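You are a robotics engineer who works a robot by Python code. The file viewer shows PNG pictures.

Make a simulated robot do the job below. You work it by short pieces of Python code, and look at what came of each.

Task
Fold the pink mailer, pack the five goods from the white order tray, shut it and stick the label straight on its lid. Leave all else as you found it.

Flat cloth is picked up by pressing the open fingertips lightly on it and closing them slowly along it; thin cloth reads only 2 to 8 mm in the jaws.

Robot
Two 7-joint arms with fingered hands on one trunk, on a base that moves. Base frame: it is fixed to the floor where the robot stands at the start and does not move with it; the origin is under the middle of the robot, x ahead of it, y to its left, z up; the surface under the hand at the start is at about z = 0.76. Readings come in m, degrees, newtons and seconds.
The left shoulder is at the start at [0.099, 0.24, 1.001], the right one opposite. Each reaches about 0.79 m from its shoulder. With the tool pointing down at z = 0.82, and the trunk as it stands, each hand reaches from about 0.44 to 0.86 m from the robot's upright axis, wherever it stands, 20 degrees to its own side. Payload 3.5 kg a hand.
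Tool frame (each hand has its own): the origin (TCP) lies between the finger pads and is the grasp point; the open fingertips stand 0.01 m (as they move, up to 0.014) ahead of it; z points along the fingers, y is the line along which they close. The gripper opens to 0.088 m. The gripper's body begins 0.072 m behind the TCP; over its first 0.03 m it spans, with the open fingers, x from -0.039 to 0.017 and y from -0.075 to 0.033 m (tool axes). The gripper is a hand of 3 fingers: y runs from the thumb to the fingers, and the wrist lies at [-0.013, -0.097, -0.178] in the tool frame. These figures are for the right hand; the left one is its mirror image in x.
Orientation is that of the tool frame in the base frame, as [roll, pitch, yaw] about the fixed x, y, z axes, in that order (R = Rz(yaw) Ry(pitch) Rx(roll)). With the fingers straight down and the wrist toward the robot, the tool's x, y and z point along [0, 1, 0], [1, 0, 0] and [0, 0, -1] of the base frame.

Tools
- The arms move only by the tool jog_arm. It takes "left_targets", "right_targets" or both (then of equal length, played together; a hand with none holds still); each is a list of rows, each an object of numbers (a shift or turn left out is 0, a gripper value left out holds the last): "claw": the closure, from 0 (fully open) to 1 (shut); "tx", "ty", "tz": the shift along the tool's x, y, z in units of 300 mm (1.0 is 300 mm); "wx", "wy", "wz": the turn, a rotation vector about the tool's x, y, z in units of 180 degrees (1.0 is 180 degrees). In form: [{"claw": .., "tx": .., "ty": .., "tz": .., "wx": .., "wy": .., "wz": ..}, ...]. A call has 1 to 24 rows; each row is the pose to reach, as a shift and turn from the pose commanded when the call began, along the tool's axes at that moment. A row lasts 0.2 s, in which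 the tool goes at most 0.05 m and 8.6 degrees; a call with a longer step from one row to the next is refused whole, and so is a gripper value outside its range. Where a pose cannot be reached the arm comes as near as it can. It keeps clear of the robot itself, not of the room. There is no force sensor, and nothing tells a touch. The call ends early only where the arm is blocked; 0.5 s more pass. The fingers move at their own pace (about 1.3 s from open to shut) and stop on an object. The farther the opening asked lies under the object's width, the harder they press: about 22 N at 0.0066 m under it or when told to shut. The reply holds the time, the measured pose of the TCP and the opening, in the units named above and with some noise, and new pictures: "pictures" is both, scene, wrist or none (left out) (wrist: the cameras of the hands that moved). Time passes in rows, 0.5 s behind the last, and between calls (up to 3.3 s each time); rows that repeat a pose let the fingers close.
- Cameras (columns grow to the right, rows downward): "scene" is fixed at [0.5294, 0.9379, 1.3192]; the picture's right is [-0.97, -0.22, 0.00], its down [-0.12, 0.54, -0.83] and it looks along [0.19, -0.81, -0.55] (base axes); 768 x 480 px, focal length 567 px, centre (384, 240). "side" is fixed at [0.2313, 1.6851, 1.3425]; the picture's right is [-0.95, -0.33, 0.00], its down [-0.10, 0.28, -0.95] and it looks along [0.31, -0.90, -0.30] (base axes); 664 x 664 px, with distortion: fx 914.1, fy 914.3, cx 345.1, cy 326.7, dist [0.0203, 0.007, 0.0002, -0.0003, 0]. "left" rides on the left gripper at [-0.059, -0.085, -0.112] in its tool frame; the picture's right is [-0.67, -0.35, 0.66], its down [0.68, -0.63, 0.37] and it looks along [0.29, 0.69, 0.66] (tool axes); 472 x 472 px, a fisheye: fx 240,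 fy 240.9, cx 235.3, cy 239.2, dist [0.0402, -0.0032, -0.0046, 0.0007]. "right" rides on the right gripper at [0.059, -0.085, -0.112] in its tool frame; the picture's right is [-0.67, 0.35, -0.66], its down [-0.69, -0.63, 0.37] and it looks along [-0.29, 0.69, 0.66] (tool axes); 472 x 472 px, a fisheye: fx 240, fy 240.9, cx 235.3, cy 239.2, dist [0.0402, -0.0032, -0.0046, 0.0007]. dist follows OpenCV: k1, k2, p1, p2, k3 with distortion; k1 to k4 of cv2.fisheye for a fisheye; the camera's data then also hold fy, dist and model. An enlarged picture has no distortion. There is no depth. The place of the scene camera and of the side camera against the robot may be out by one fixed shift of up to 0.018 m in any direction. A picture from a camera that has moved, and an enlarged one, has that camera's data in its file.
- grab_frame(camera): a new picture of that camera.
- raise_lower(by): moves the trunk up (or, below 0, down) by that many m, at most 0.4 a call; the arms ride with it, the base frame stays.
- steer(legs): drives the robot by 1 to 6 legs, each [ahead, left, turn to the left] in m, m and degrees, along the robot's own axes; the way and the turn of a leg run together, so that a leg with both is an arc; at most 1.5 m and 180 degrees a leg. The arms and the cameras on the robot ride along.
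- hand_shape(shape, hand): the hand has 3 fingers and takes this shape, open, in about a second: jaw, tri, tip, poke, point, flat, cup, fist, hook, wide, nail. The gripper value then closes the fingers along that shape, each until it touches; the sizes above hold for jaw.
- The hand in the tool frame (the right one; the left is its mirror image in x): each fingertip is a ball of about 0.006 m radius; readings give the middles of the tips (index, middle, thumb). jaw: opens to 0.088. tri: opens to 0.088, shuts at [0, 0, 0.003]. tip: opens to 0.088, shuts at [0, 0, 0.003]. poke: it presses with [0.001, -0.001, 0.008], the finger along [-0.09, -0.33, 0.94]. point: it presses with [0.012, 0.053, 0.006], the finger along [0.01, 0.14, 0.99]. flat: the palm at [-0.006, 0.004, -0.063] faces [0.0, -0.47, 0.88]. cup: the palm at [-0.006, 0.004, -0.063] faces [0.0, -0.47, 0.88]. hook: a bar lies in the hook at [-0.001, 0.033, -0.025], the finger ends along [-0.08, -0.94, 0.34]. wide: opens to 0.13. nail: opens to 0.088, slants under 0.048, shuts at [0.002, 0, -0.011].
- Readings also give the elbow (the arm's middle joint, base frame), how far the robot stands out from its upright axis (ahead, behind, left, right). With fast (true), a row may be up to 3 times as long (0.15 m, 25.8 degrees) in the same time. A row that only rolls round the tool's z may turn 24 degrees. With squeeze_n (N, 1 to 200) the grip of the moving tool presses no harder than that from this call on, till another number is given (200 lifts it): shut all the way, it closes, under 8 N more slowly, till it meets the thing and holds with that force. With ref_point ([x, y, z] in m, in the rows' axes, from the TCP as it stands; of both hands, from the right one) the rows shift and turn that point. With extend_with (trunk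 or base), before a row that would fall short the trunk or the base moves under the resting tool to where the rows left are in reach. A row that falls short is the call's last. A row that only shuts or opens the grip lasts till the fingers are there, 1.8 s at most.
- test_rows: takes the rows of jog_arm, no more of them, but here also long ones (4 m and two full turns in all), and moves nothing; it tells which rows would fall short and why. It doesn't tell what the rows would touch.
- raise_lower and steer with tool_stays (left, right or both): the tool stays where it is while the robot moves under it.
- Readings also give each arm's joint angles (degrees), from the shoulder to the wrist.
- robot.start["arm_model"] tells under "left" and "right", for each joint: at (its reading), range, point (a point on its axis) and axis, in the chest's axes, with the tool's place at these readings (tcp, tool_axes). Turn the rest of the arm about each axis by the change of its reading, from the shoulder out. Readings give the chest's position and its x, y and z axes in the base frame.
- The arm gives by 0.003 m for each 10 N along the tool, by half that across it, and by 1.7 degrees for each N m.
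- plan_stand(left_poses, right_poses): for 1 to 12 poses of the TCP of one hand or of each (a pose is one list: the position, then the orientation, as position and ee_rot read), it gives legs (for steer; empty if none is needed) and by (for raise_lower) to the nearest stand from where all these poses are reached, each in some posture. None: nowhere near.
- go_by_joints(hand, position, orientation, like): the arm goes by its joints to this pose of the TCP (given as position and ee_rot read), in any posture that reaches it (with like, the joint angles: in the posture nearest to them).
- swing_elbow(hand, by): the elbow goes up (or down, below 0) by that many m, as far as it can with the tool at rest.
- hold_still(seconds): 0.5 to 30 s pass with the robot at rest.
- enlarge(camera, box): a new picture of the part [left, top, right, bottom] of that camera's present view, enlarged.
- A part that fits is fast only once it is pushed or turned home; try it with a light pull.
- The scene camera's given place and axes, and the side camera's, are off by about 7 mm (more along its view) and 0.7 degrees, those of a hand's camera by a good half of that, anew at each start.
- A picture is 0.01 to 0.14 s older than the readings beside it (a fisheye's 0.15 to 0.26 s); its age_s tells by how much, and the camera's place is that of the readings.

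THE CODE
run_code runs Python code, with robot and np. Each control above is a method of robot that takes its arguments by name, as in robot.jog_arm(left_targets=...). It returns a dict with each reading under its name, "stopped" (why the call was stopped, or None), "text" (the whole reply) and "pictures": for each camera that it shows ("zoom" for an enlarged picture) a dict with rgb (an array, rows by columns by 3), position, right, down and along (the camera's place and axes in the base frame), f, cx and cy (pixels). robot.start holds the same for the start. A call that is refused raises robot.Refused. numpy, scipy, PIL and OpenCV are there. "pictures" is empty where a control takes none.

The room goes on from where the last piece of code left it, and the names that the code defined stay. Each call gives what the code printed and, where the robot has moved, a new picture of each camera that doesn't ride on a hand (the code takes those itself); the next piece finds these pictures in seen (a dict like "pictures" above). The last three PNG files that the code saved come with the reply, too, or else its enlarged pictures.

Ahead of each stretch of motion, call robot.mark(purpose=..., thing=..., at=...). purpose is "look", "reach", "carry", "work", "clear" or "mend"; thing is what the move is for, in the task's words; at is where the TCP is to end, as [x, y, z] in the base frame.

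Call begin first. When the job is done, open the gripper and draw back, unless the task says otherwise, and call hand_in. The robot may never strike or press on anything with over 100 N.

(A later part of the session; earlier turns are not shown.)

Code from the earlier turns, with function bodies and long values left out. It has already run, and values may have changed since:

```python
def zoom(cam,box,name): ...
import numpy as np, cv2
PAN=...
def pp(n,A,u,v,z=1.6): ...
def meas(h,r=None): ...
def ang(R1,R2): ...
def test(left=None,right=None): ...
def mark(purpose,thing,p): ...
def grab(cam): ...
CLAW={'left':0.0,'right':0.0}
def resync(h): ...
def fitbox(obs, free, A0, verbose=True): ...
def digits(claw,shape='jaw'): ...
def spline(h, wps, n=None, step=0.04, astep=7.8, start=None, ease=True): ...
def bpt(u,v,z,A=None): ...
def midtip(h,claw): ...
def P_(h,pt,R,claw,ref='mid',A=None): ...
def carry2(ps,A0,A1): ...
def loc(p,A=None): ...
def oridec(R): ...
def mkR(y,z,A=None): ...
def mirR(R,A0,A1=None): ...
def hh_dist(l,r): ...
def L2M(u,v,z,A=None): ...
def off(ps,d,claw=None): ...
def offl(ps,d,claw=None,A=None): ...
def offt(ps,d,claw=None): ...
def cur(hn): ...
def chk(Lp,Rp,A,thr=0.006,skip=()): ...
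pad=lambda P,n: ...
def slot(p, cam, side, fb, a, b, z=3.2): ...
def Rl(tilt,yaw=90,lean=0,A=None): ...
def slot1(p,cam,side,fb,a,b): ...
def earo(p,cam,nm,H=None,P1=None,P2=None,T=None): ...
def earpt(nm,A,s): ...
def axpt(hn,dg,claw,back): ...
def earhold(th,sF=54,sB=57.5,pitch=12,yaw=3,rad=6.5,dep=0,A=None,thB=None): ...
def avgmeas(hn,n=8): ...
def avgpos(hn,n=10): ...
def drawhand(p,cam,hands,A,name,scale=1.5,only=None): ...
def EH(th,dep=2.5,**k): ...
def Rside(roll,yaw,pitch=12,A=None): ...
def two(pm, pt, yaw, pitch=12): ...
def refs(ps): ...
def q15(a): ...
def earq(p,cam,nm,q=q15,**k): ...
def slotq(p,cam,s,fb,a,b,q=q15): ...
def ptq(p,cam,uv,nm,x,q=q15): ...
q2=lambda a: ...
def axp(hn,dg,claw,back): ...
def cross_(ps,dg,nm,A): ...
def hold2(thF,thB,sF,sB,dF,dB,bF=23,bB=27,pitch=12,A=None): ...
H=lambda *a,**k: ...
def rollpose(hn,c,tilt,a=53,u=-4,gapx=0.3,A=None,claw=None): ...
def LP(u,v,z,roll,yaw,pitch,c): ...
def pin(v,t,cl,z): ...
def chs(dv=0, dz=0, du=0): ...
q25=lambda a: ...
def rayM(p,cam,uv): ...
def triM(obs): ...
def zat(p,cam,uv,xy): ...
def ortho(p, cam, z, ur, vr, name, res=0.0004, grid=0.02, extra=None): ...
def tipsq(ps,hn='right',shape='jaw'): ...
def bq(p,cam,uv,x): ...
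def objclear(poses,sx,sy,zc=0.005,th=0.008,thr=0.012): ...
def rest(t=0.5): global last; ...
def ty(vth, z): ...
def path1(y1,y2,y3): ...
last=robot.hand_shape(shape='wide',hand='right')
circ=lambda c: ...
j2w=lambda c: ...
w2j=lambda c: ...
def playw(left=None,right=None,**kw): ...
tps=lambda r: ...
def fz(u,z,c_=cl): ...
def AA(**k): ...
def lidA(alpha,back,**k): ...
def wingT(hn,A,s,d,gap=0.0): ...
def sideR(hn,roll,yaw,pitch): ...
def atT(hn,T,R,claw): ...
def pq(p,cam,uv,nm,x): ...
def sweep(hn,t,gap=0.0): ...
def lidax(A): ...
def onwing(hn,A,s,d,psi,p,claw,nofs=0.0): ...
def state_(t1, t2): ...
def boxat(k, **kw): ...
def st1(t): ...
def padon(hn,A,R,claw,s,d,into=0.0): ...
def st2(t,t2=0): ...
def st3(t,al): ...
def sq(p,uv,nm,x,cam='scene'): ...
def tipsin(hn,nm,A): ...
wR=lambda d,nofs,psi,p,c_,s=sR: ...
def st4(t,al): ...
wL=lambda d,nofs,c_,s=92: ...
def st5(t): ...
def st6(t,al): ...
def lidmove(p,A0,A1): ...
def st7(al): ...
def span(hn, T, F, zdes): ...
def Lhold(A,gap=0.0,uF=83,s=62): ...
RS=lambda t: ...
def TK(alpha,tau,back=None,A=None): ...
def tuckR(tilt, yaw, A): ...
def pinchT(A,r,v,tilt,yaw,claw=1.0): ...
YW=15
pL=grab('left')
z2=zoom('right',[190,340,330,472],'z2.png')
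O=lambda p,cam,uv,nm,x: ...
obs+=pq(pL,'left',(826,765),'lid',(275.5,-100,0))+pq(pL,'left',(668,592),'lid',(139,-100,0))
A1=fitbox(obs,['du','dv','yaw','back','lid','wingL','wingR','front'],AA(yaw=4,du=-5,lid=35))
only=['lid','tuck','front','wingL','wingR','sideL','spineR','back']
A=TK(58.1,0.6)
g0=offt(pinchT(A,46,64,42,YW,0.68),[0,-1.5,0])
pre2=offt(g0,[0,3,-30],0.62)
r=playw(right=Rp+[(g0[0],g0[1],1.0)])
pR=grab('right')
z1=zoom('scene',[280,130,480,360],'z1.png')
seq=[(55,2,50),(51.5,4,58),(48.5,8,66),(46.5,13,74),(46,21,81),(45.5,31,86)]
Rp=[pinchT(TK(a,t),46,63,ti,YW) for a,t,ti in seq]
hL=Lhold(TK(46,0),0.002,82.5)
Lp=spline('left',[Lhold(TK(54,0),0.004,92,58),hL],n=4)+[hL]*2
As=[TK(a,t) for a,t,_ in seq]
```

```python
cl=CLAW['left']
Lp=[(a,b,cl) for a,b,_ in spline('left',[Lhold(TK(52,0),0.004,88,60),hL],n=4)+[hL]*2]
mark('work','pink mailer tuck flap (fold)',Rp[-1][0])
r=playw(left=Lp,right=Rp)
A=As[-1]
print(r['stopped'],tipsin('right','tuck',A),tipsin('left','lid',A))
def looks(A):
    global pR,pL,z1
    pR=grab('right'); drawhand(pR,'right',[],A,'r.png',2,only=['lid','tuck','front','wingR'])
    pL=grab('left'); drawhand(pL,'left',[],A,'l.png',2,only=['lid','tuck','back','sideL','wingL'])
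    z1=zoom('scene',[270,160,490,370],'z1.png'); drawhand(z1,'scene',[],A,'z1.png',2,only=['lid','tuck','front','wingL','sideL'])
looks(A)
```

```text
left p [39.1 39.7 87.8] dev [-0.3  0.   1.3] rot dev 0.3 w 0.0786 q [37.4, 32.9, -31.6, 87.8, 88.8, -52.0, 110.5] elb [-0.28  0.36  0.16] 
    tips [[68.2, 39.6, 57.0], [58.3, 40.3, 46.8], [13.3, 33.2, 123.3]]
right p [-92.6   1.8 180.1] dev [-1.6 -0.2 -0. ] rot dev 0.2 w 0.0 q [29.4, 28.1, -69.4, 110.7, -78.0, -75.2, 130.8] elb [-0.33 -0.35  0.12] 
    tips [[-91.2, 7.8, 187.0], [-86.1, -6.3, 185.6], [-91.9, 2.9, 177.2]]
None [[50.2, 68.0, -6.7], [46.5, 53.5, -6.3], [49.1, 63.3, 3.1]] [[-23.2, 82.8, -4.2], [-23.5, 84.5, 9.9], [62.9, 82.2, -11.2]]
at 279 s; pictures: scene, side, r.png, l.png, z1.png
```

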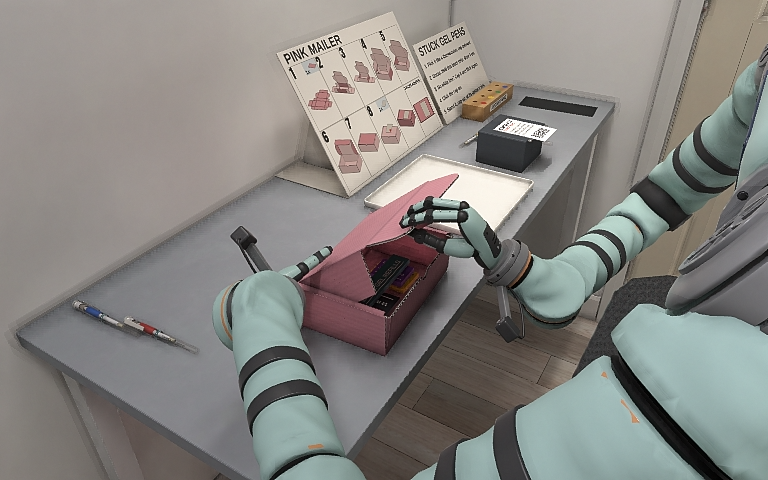

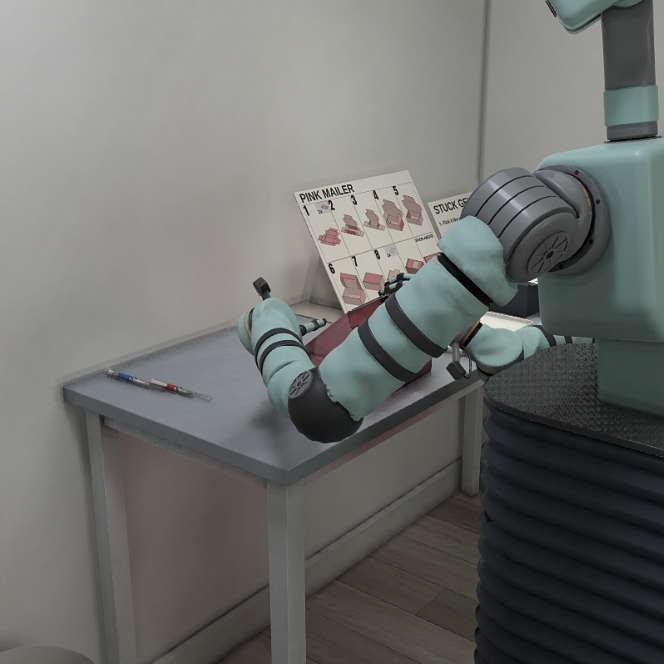

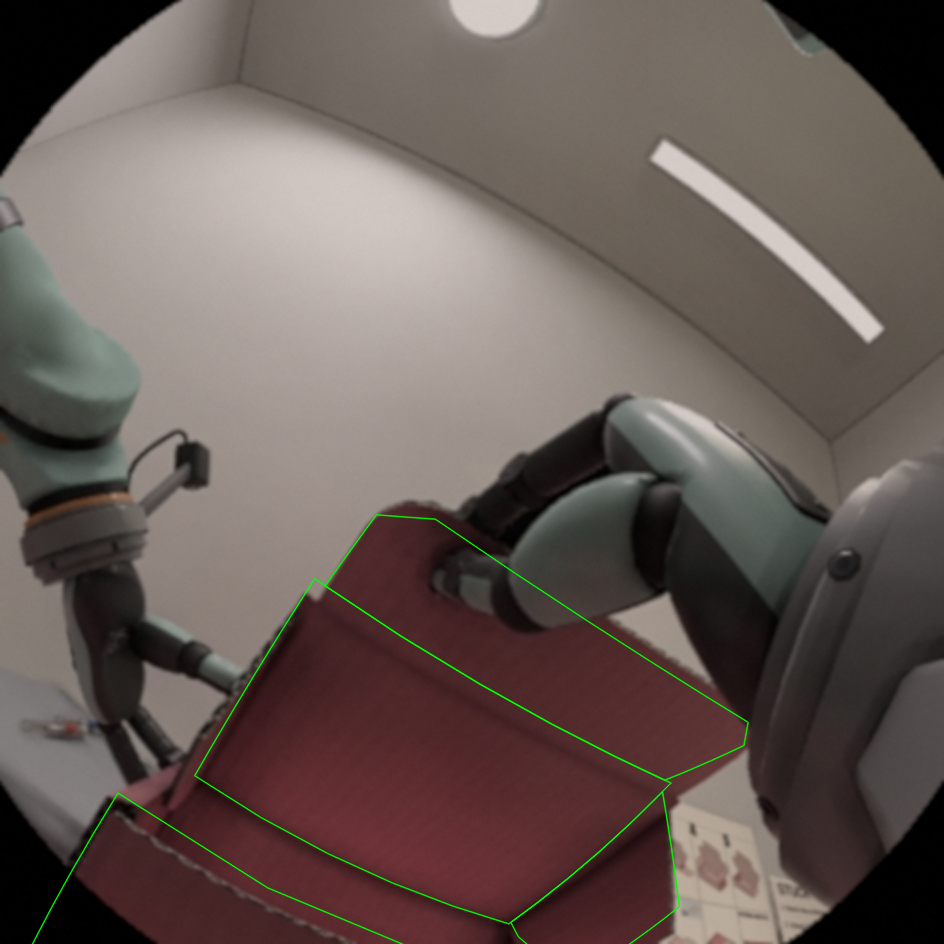

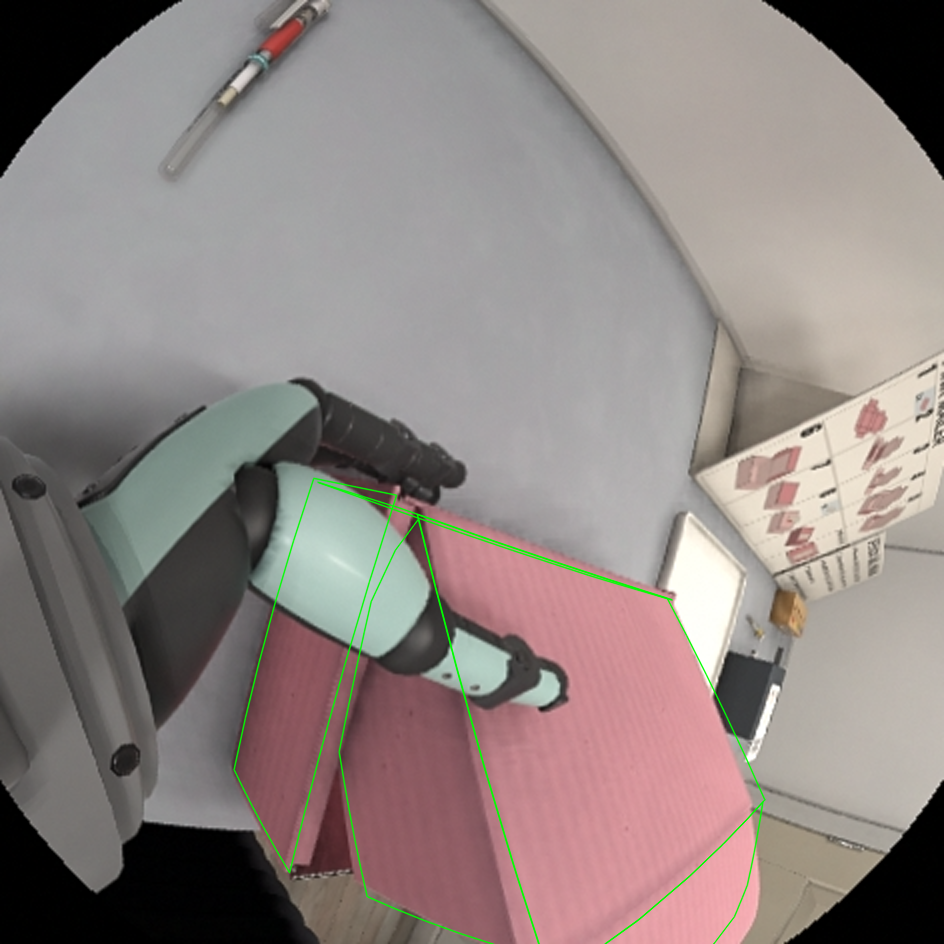

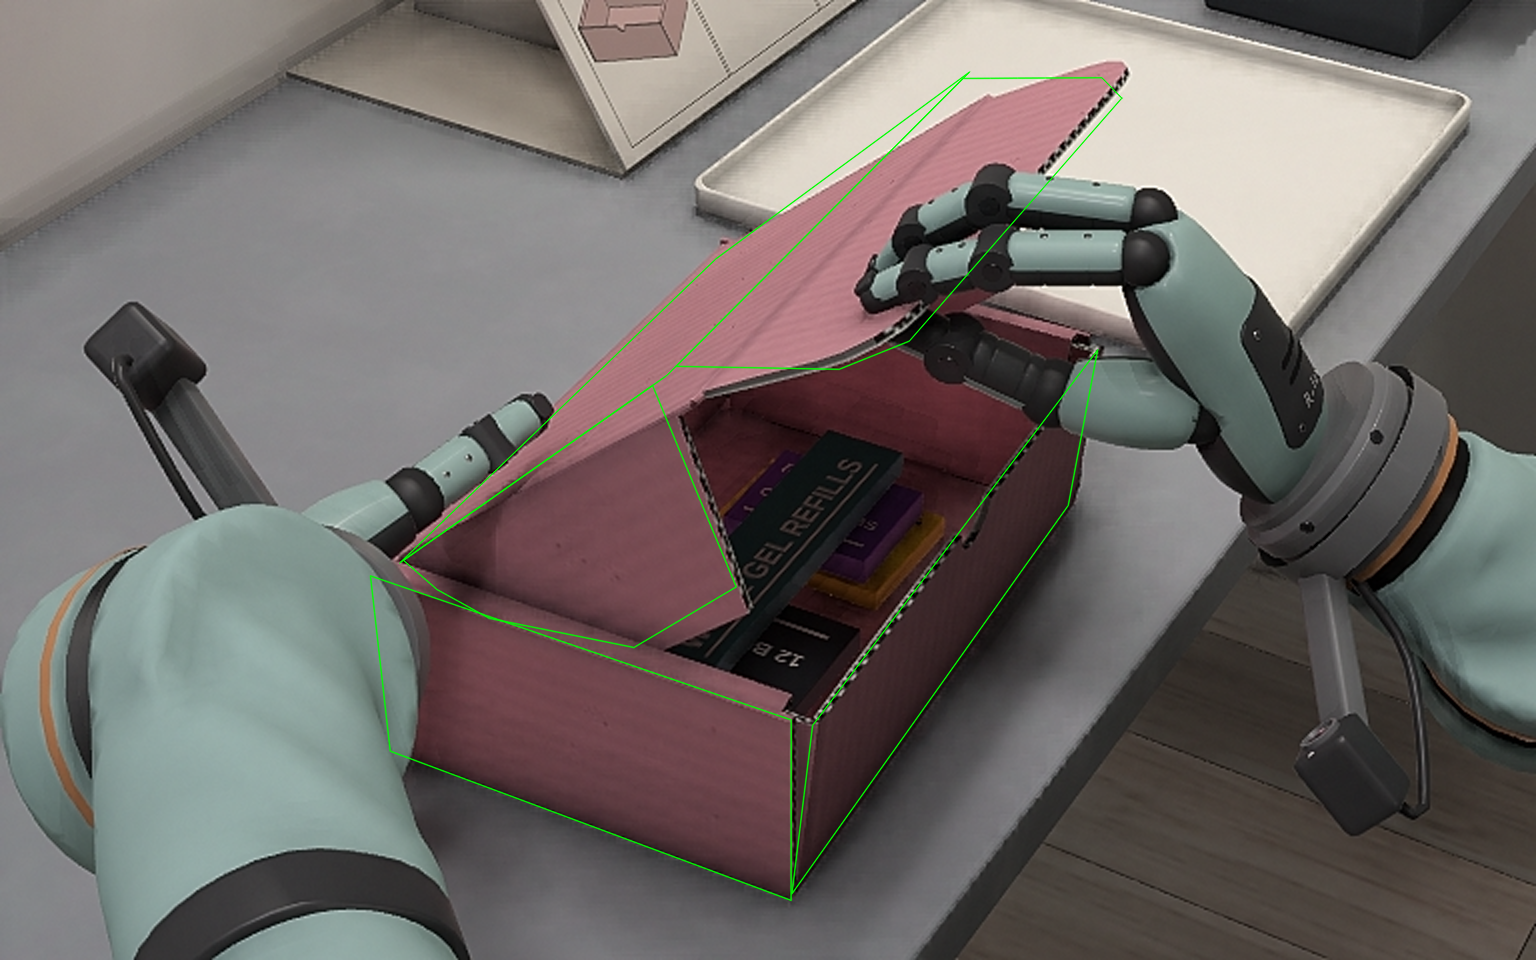

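```python
pR=grab('right'); pL=grab('left')
Z=lambda uv,nm,x: pq(z1,'scene',uv,nm,x)
obs=Z((692,402),'lid',(275.5,100,0))+Z((990,96),'lid',(275.5,-100,0))+Z((750,607),'wingL',(247.5,159,1.6))+Z((1127,70),'tuck',(337,-82,1.6))
obs+=Z((814,722),'front',(-138.5,108,1.6))+Z((1100,350),'front',(-138.5,-108,1.6))+Z((791,897),'base',(-70,110,0))+Z((725,240),'back',(139,-108,0))
A2=fitbox(obs,['du','dv','yaw','back','lid','tuck'],AA(lid=48,tuck=18))
print('alpha',180-A2['back']-A2['lid'],tipsin('right','tuck',A2),tipsin('left','lid',A2))
looks(A2)
```

```text
{'du': -9.1, 'dv': -54.1, 'yaw': 6.0, 'front': 84.6, 'eFL': 90, 'eFR': 90, 'back': 91.6, 'dz': 0, 'pitch': 0, 'lid': 47.8, 'eBL': 90, 'wingR': 86.3, 'wingL': 86.3, 'eBR': 90, 'sideR': 90, 'spineR': 90, 'rollR': 90, 'sideL': 90, 'spineL': 90, 'rollL': 90, 'tuck': 10.1} [-0.3 -1.2 -0.3 -1.4 -1.9  3.   2.3 -1.1  0.6 -0.8 -0.  -1.7  0.1 -0.  -0.4  2.1]
alpha 40.60000000000001 [[48.1, 70.1, -3.7], [44.3, 55.6, -4.3], [44.3, 65.4, 5.4]] [[-23.0, 85.1, -1.8], [-22.1, 86.8, 12.3], [62.1, 84.5, -16.2]]
at 279 s; pictures: r.png, l.png, z1.png
```

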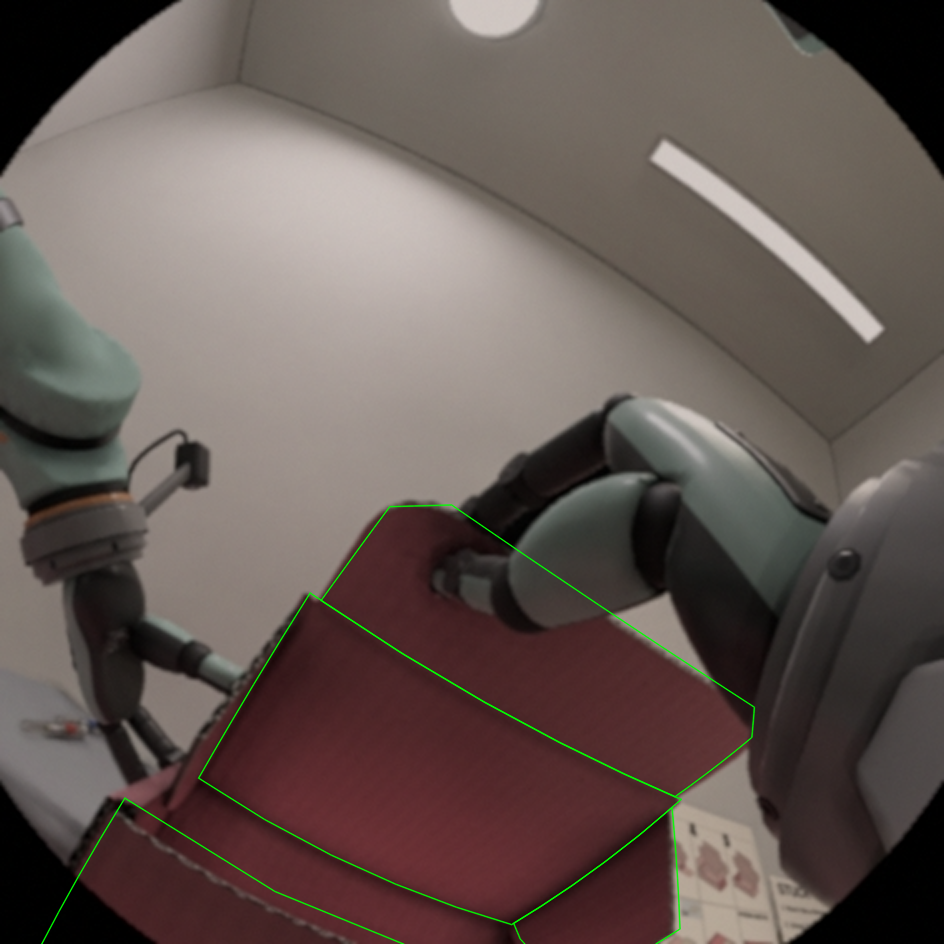

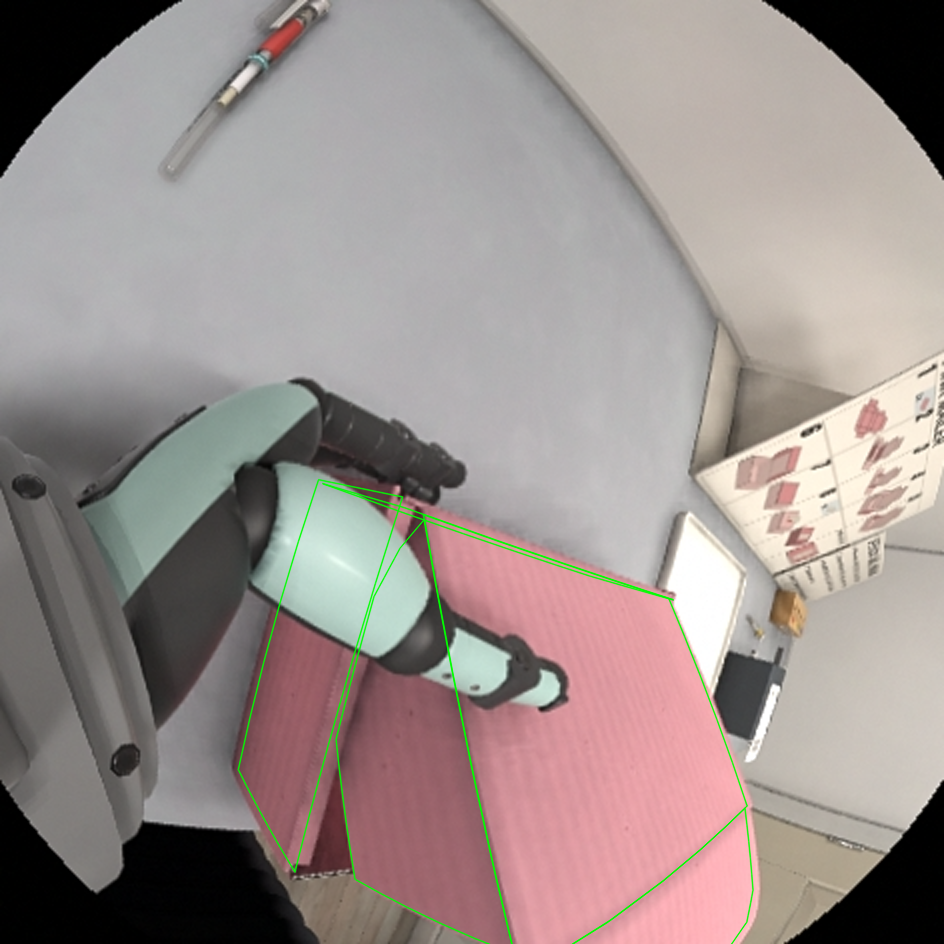

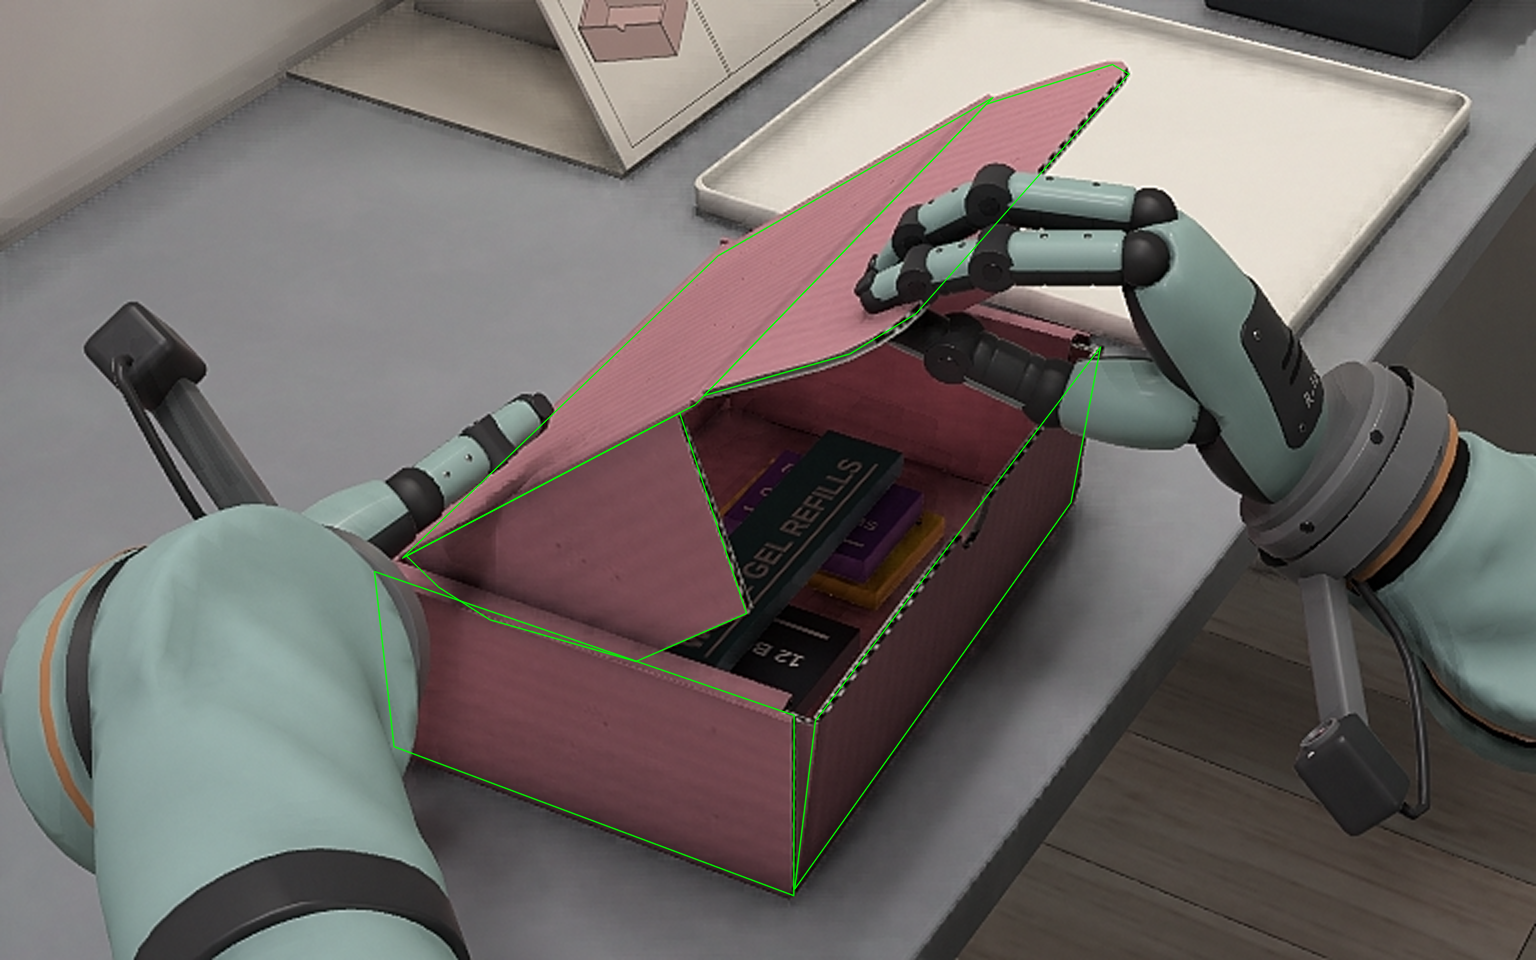

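```python
B=dict(A2); resync('right')
seq=[(41.5,17,93),(42.5,28,98),(43.5,39,99),(44,50,99),(44.5,61,99),(45,71,99),(45,79,99)]
Rp=[pinchT(TK(a,t),45,64,ti,YW) for a,t,ti in seq]
As=[TK(a,t) for a,t,_ in seq]
chk(None,Rp,As,thr=0.006,skip=('tuck',))
print(np.round(loc(cur('right')[0]),1)); tt=test(right=Rp)
assert 'every row' in tt['text']
mark('work','pink mailer tuck flap (fold)',Rp[-1][0])
r=playw(right=Rp+[Rp[-1]])
A=As[-1]
print(r['stopped'],tipsin('right','tuck',A),tipsin('left','lid',A))
looks(A)
```

```text
0 L [58 88 86] back:mid_tip 0 eBL:mid_midl 5 sideL:mid_midl 3 | R [-78  63 180]  | 
1 L [58 88 86]  | R [-79  63 174]  | 
2 L [58 88 86]  | R [-79  63 168]  | 
3 L [58 88 86]  | R [-78  63 161]  | 
4 L [58 88 86]  | R [-75  63 154]  | 
5 L [58 88 86]  | R [-72  63 147]  | 
6 L [58 88 86]  | R [-69  63 142]  | 
[-77.2  64.3 180.1]
every row is in reach
right fingertips at the last pose, as now bent (base frame): [[0.636, 0.357, 0.908], [0.636, 0.342, 0.907], [0.636, 0.352, 0.898]]
left p [42.2 39.7 87.9] dev [2.8 0.1 1.4] rot dev 0.8 w 0.0795 q [37.4, 32.8, -31.5, 87.6, 88.5, -51.6, 109.7] elb [-0.28  0.36  0.16] 
    tips [[70.5, 38.4, 59.5], [62.6, 40.2, 45.9], [15.1, 34.0, 123.1]]
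right p [-84.4   0.9 141. ] dev [-0.4 -0.7 -1. ] rot dev 0.6 w 0.0 q [30.4, 22.7, -70.2, 89.4, -93.5, -88.5, 153.6] elb [-0.33 -0.32  0.11] 
    tips [[-85.1, 5.7, 144.7], [-77.6, -8.1, 147.5], [-81.4, 0.9, 136.5]]
None [[46.4, 67.4, -4.3], [39.9, 52.9, -3.2], [48.3, 62.3, 4.3]] [[-22.5, 83.7, -6.9], [-26.7, 86.2, 8.2], [61.7, 85.1, -12.5]]
at 281 s; pictures: scene, side, r.png, l.png, z1.png
```

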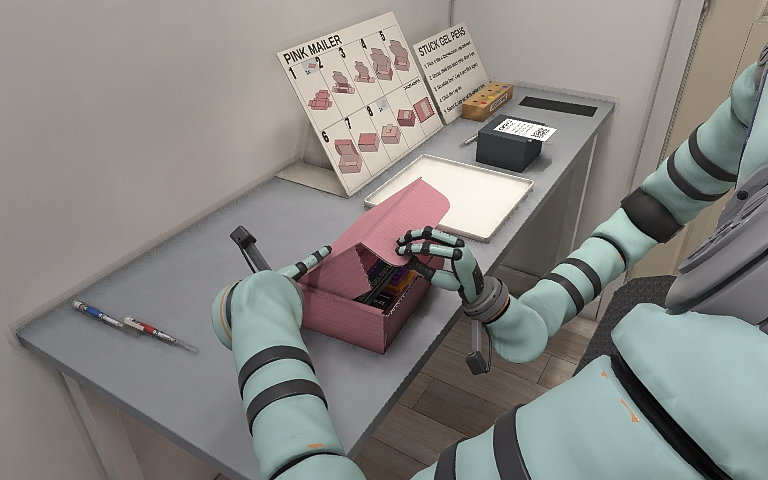

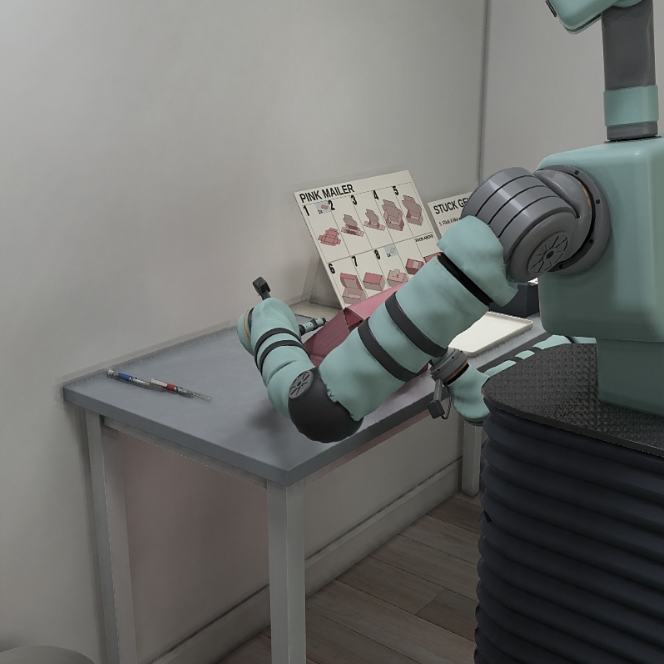

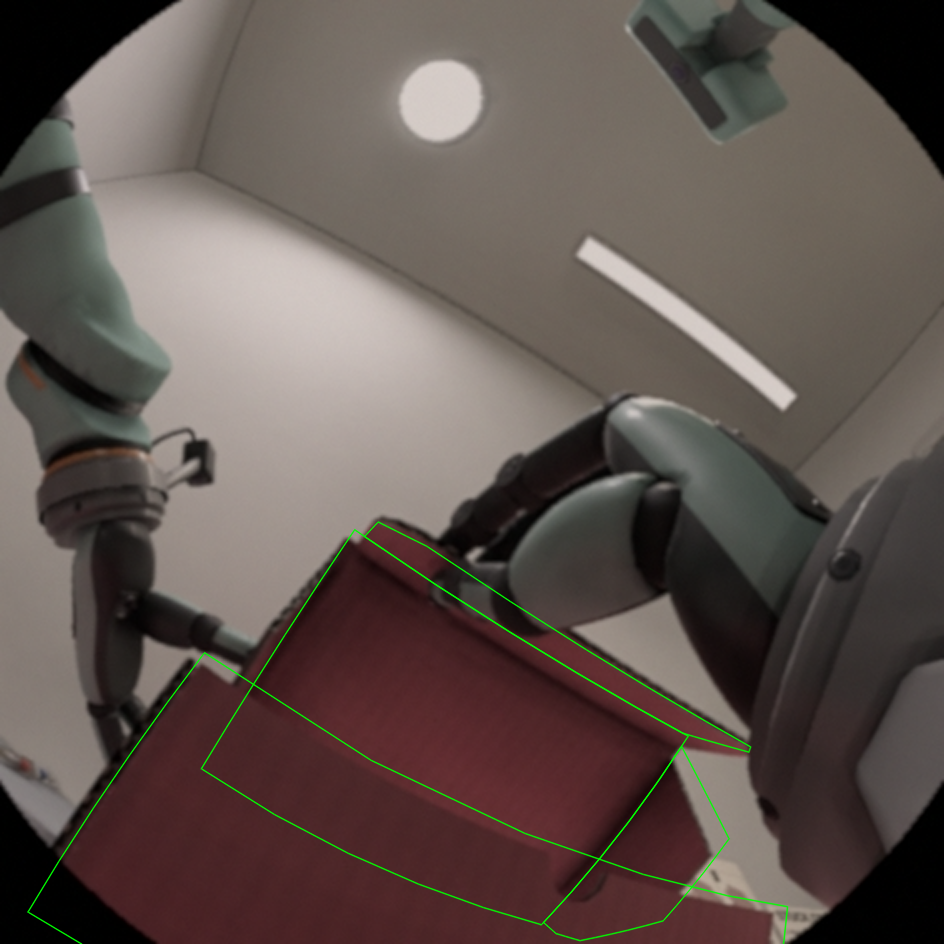

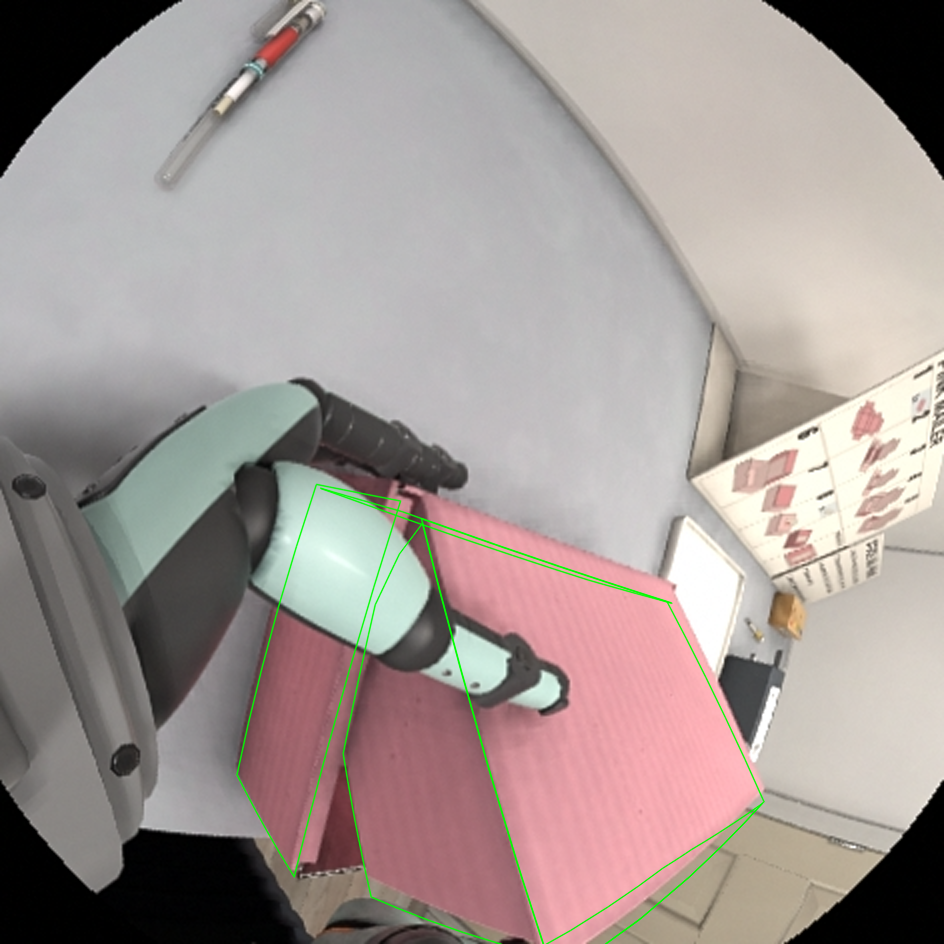

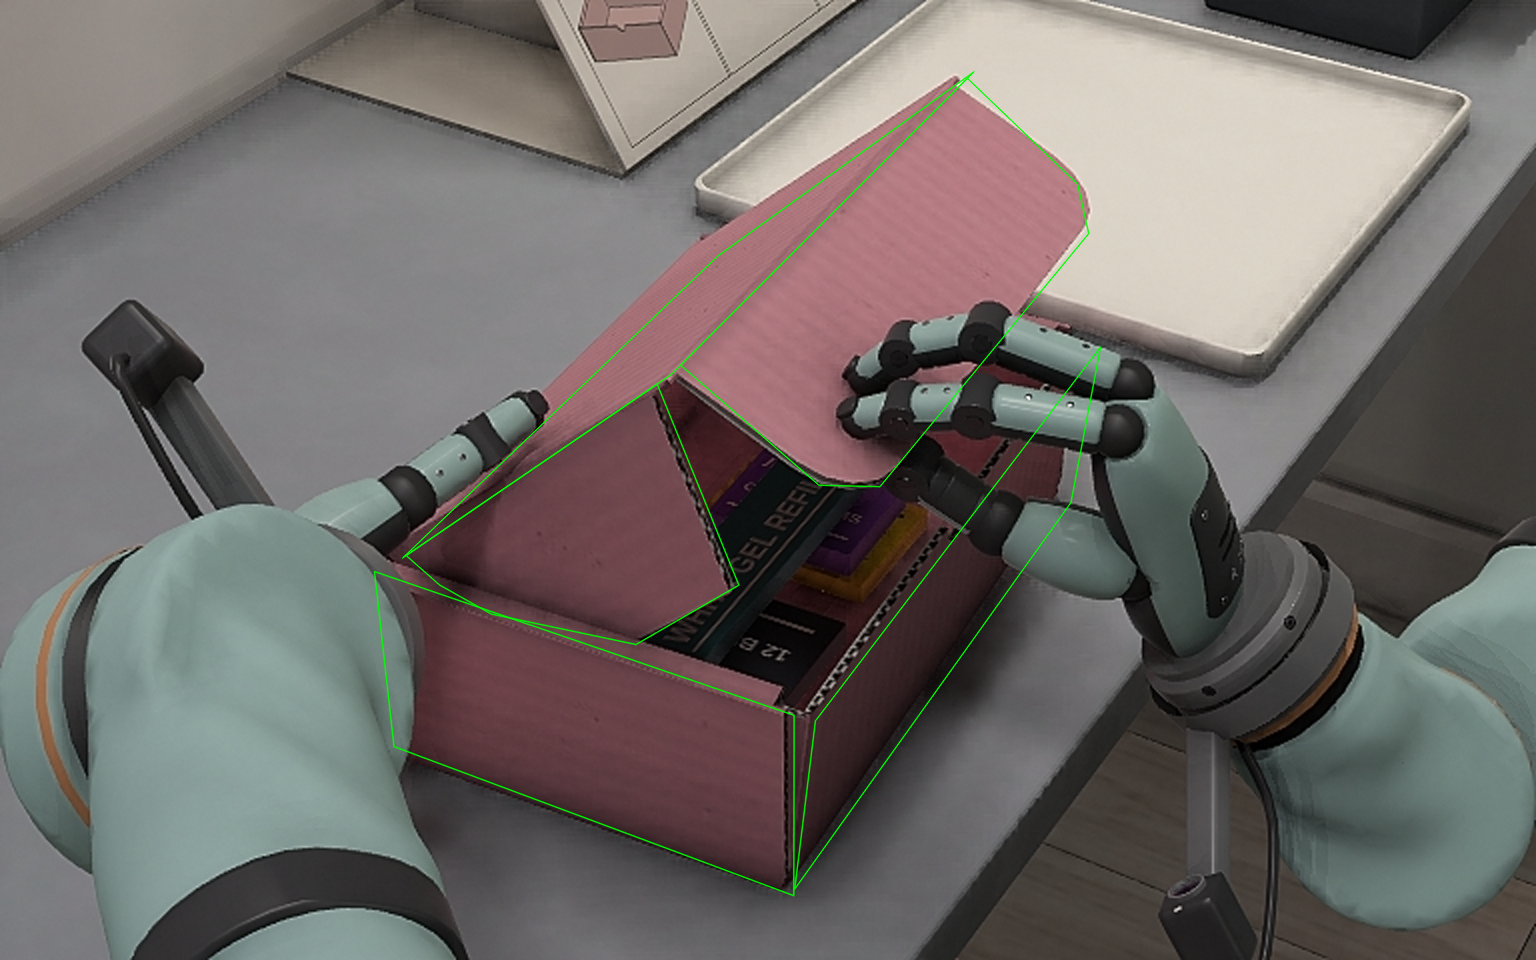

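```python
obs=Z((672,376),'lid',(275.5,100,0))+Z((957,77),'lid',(275.5,-100,0))+Z((733,587),'wingL',(247.5,159,1.6))+Z((1088,205),'tuck',(333.5,-87,0))+Z((845,486),'tuck',(333.5,87,0))
obs+=Z((808,714),'front',(-138.5,108,1.6))+Z((786,886),'base',(-70,110,0))+Z((700,238),'back',(139,-108,0))
obs+=pq(pR,'right',(195,660),'front',(-138.5,108,0))+pq(pR,'right',(772,914),'front',(-138.5,-108,0))+pq(pR,'right',(676,748),'lid',(275.5,-100,1.6))+pq(pR,'right',(348,538),'lid',(275.5,100,1.6))
obs+=pq(pL,'left',(676,584),'back',(139,-108,0))+pq(pL,'left',(764,790),'lid',(275.5,-100,0))
A3=fitbox(obs,['du','dv','yaw','back','lid','tuck','front'],AA(lid=48,tuck=70))
print('alpha',180-A3['back']-A3['lid'],tipsin('right','tuck',A3),tipsin('left','lid',A3))
looks(A3)
print([np.round(loc(meas('left')[0]+meas('left')[1]@np.array(t),A3),1) for t in last['left_fingertips']])
print(loc(pp('lid',A3,139,0,0),A3),loc(pp('front',A3,-138.5,0,3.2),A3),loc(pp('back',A3,115,84,0),A3))
```

```text
{'du': -3.7, 'dv': -53.2, 'yaw': 7.1, 'front': 84.8, 'eFL': 90, 'eFR': 90, 'back': 90.8, 'dz': 0, 'pitch': 0, 'lid': 46.1, 'eBL': 90, 'wingR': 86.3, 'wingL': 86.3, 'eBR': 90, 'sideR': 90, 'spineR': 90, 'rollR': 90, 'sideL': 90, 'spineL': 90, 'rollL': 90, 'tuck': 74.4} [-4.3  0.5 -1.  -2.2 -2.1  1.8 -2.6 -0.3  5.1  2.4 -1.4 -0.  -1.7  2.4  0.7  1.4  6.1 -0.5  1.3 -2.2  2.1 -1.9  1.  -0.9 -0.9  1.5  0.3 -0.3]
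alpha 43.1 [[46.5, 68.5, -5.9], [40.3, 53.9, -5.3], [48.2, 63.3, 2.7]] [[-19.2, 81.7, -2.8], [-22.9, 84.4, 12.4], [64.8, 84.2, -11.2]]
[array([85. , 81.7, 59.5]), array([77.3, 84.4, 45.9]), array([ 29.4,  84.2, 123.1])]
[70.13   0.    71.762] [-74.615  -0.     69.963] [70.972 84.    46.618]
at 281 s; pictures: r.png, l.png, z1.png
```

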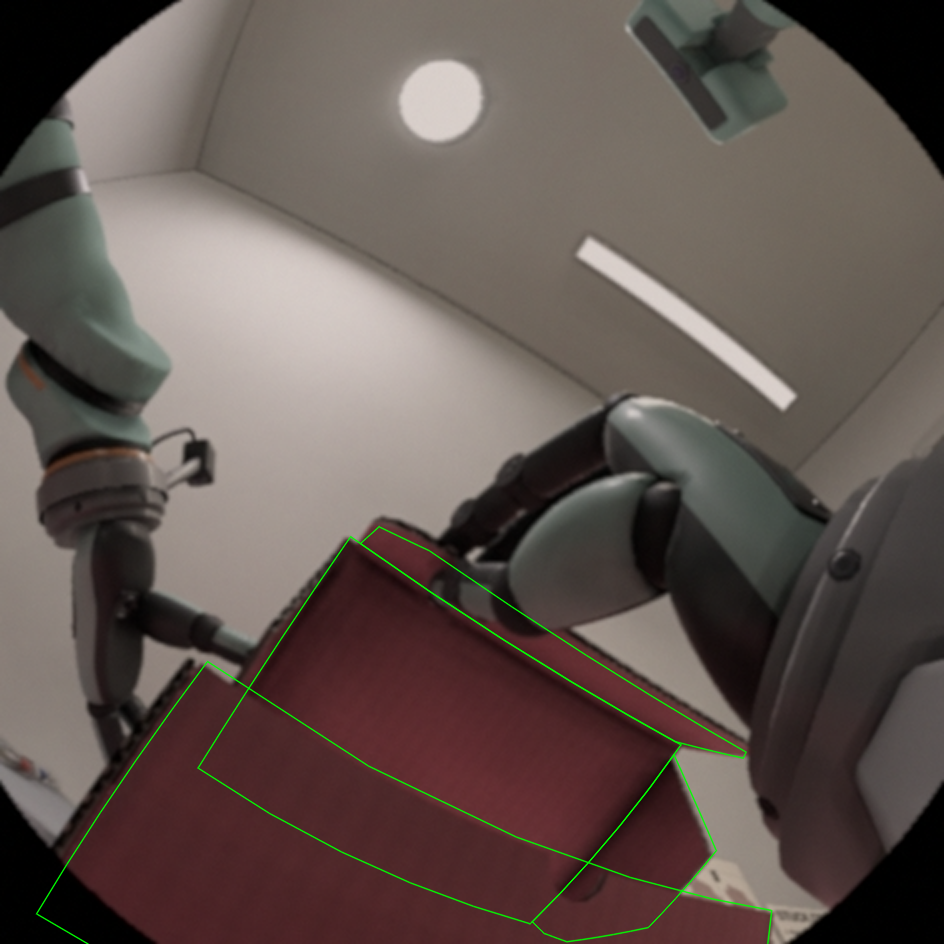

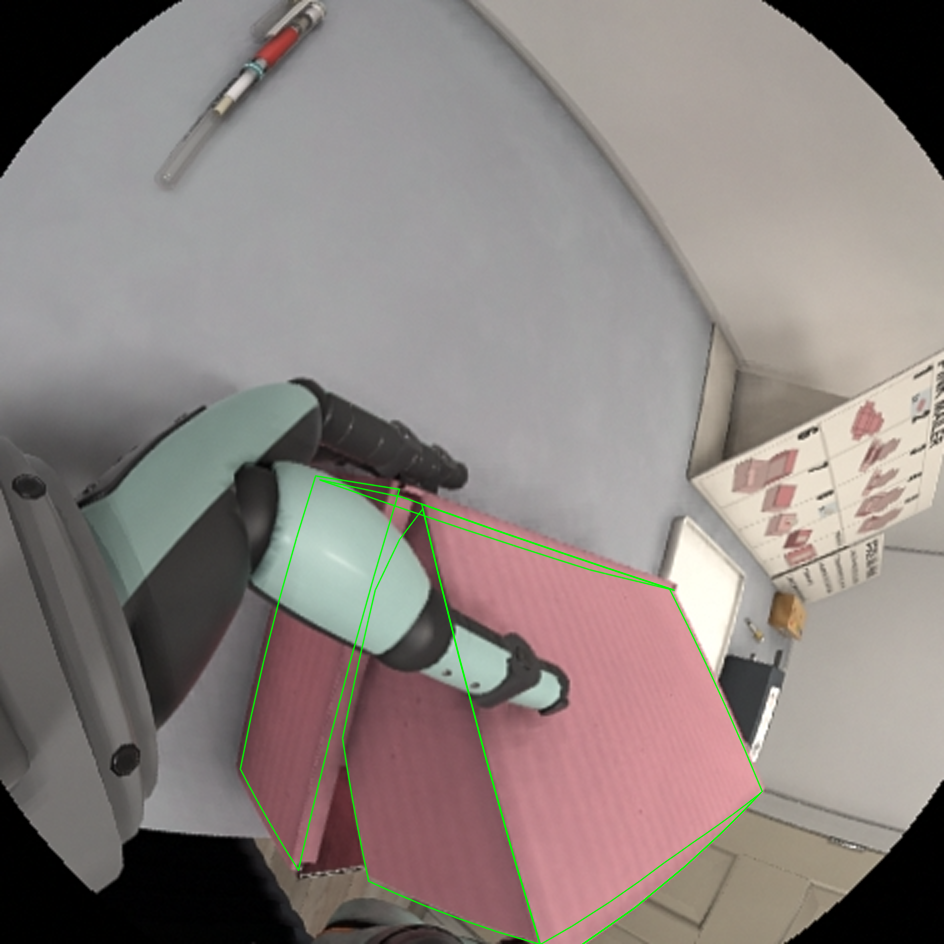

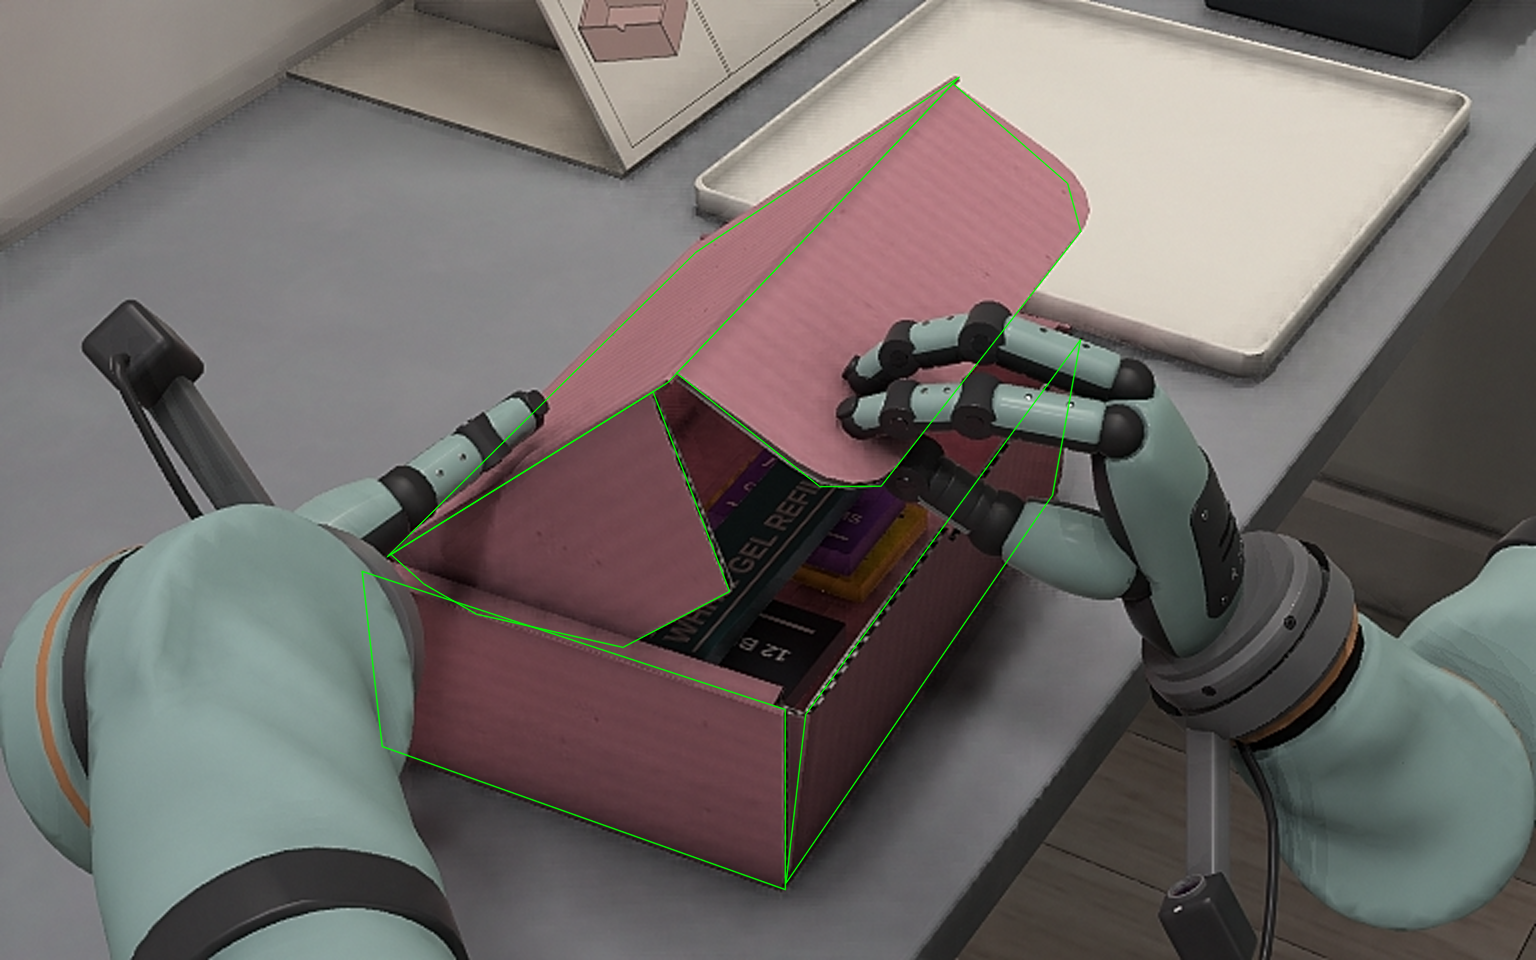

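```python
B=dict(A3); B['du']=-4.5; B['tuck']=73
def padT(A,r,v,tilt,yaw,claw,dn=7.0):
    R=tuckR(tilt,yaw,A); P=pp('tuck',A,275.5+r,v,1.6-dn); D=digits(claw); f=(D['mid'][3]+D['ix'][3])/2000
    return (P-R@f,R,claw)
cL=cur('left'); D=digits(cL[2]); fm=(D['mid'][3]+D['ix'][3])/2000*[-1,1,1]
print('L cmd fingers',np.round(loc(cL[0]+cL[1]@fm),1),'thumb',np.round(loc(cL[0]+cL[1]@(D['th'][3]/1000)),1))
print('R now',np.round(loc(cur('right')[0]),1),np.round(loc(meas('right')[0]),1))
seq=[(43,74,96,14,0.86,43.5),(42.5,77,89,12,0.73,43),(41.5,81,81.5,9,0.63,42),(40,86,74,6,0.57,41),(38,91,67,4,0.57,40),(35,96,63,3,0.57,38.5),(31.5,101,62,3,0.57,37.5),(28,104,62,3,.57,37),(24,104,62,3,.57,36.5),(20,101,62,3,.57,36)]
As=[TK(a,t) for a,t,*_ in seq]
Rp=[padT(TK(a,t),r_,62,ti,yw,c_) for a,t,ti,yw,c_,r_ in seq]
Lp=[Lhold(TK(a,t),0.0005,80) for a,t,*_ in seq]
chk(Lp,Rp,As,thr=0.012)
print([round(x[2],3) for x in Lp]); print([round(ang(a[1],b[1]),1) for a,b in zip([cur('right')]+Rp,Rp)])
for A in As: print(np.round(loc(pp('tuck',A,338,0,0),A),1),end=' ')
tt=test(left=Lp,right=Rp)
```

```text
L cmd fingers [79.2 84.4 50.3] thumb [ 28.6  85.3 121.7]
R now [-72.1  64.2 142. ] [-72.6  63.6 141. ]
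0 L [56 86 85] back:mid_tip -2 lid:th_tip 0 eBL:mid_midl 3 wingL:th_prox 2 sideL:mid_midl 1 rollL:mid_midl 6 | R [-74  63 135] tuck:mid_tip -1 | 
1 L [56 86 85] back:mid_tip -2 lid:th_tip 0 eBL:mid_midl 3 wingL:th_prox 2 sideL:mid_midl 1 rollL:mid_midl 6 | R [-75  63 127] tuck:mid_tip -1 | 
2 L [55 86 84] back:mid_tip -2 lid:th_tip 0 eBL:mid_midl 3 wingL:th_prox 2 sideL:mid_midl 1 rollL:mid_midl 6 | R [-77  64 118] tuck:mid_tip -1 | 
3 L [55 86 84] back:mid_tip -2 lid:th_tip 0 eBL:mid_midl 3 wingL:th_prox 2 sideL:mid_midl 1 rollL:mid_midl 7 | R [-79  64 111] front:th_tip 11 tuck:mid_tip -1 | 
4 L [54 86 83] back:mid_tip -2 lid:th_tip 0 eBL:mid_midl 3 wingL:th_prox 2 sideL:mid_midl 2 rollL:mid_midl 7 | R [-81  64 105] front:th_tip 9 tuck:mid_tip -1 | 
5 L [53 86 82] back:mid_tip -2 lid:th_tip 0 eBL:mid_midl 4 wingL:th_prox 2 sideL:mid_midl 2 rollL:mid_midl 7 | R [-82  64  98] front:th_tip 8 tuck:mid_tip -1 | 
6 L [51 86 81] back:mid_tip -2 lid:th_tip 0 eBL:mid_midl 4 wingL:th_prox 2 sideL:mid_midl 3 rollL:mid_midl 8 | R [-81  64  89] front:th_tip 8 tuck:mid_tip -1 | 
7 L [50 86 79] back:mid_tip -1 lid:th_tip 0 eBL:mid_midl 5 wingL:th_prox 2 sideL:mid_midl 3 rollL:mid_midl 8 | R [-82  64  80] front:th_tip 9 tuck:mid_tip -1 | 
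8 L [49 86 77] back:mid_tip -1 lid:th_tip 0 eBL:mid_midl 6 wingL:th_prox 2 sideL:mid_midl 4 rollL:mid_midl 9 | R [-83  64  71] front:th_tip 11 tuck:mid_tip -1 | 
9 L [48 86 76] back:mid_tip -1 lid:th_tip 0 eBL:mid_midl 6 wingL:th_prox 2 sideL:mid_midl 5 rollL:mid_midl 9 | R [-86  64  62] front:ix_tip 7 tuck:mid_tip -1 | 
[0.162, 0.162, 0.163, 0.164, 0.166, 0.169, 0.174, 0.179, 0.186, 0.193]
[np.float64(3.0), np.float64(7.3), np.float64(8.1), np.float64(8.1), np.float64(7.3), np.float64(4.1), np.float64(1.0), np.float64(0.0), np.float64(0.0), np.float64(0.0)]
[-85.2  -0.  132.9] [-84.   -0.  128.7] [-82.4  -0.  122.5] [-80.1  -0.  114.5] [-77.4  -0.  105.7] [-74.5   0.   95. ] [-70.7  -0.   83.9] [-68.2   0.   74.4] [-68.1  -0.   64.8] [-70.6  -0.   55.8] every row is in reach
left fingertips at the last pose, as now bent (base frame): [[0.785, 0.33, 0.818], [0.783, 0.334, 0.804], [0.716, 0.348, 0.863]]
right fingertips at the last pose, as now bent (base frame): [[0.625, 0.358, 0.823], [0.625, 0.342, 0.824], [0.619, 0.354, 0.815]]
at 281 s; pictures: scene, side
```

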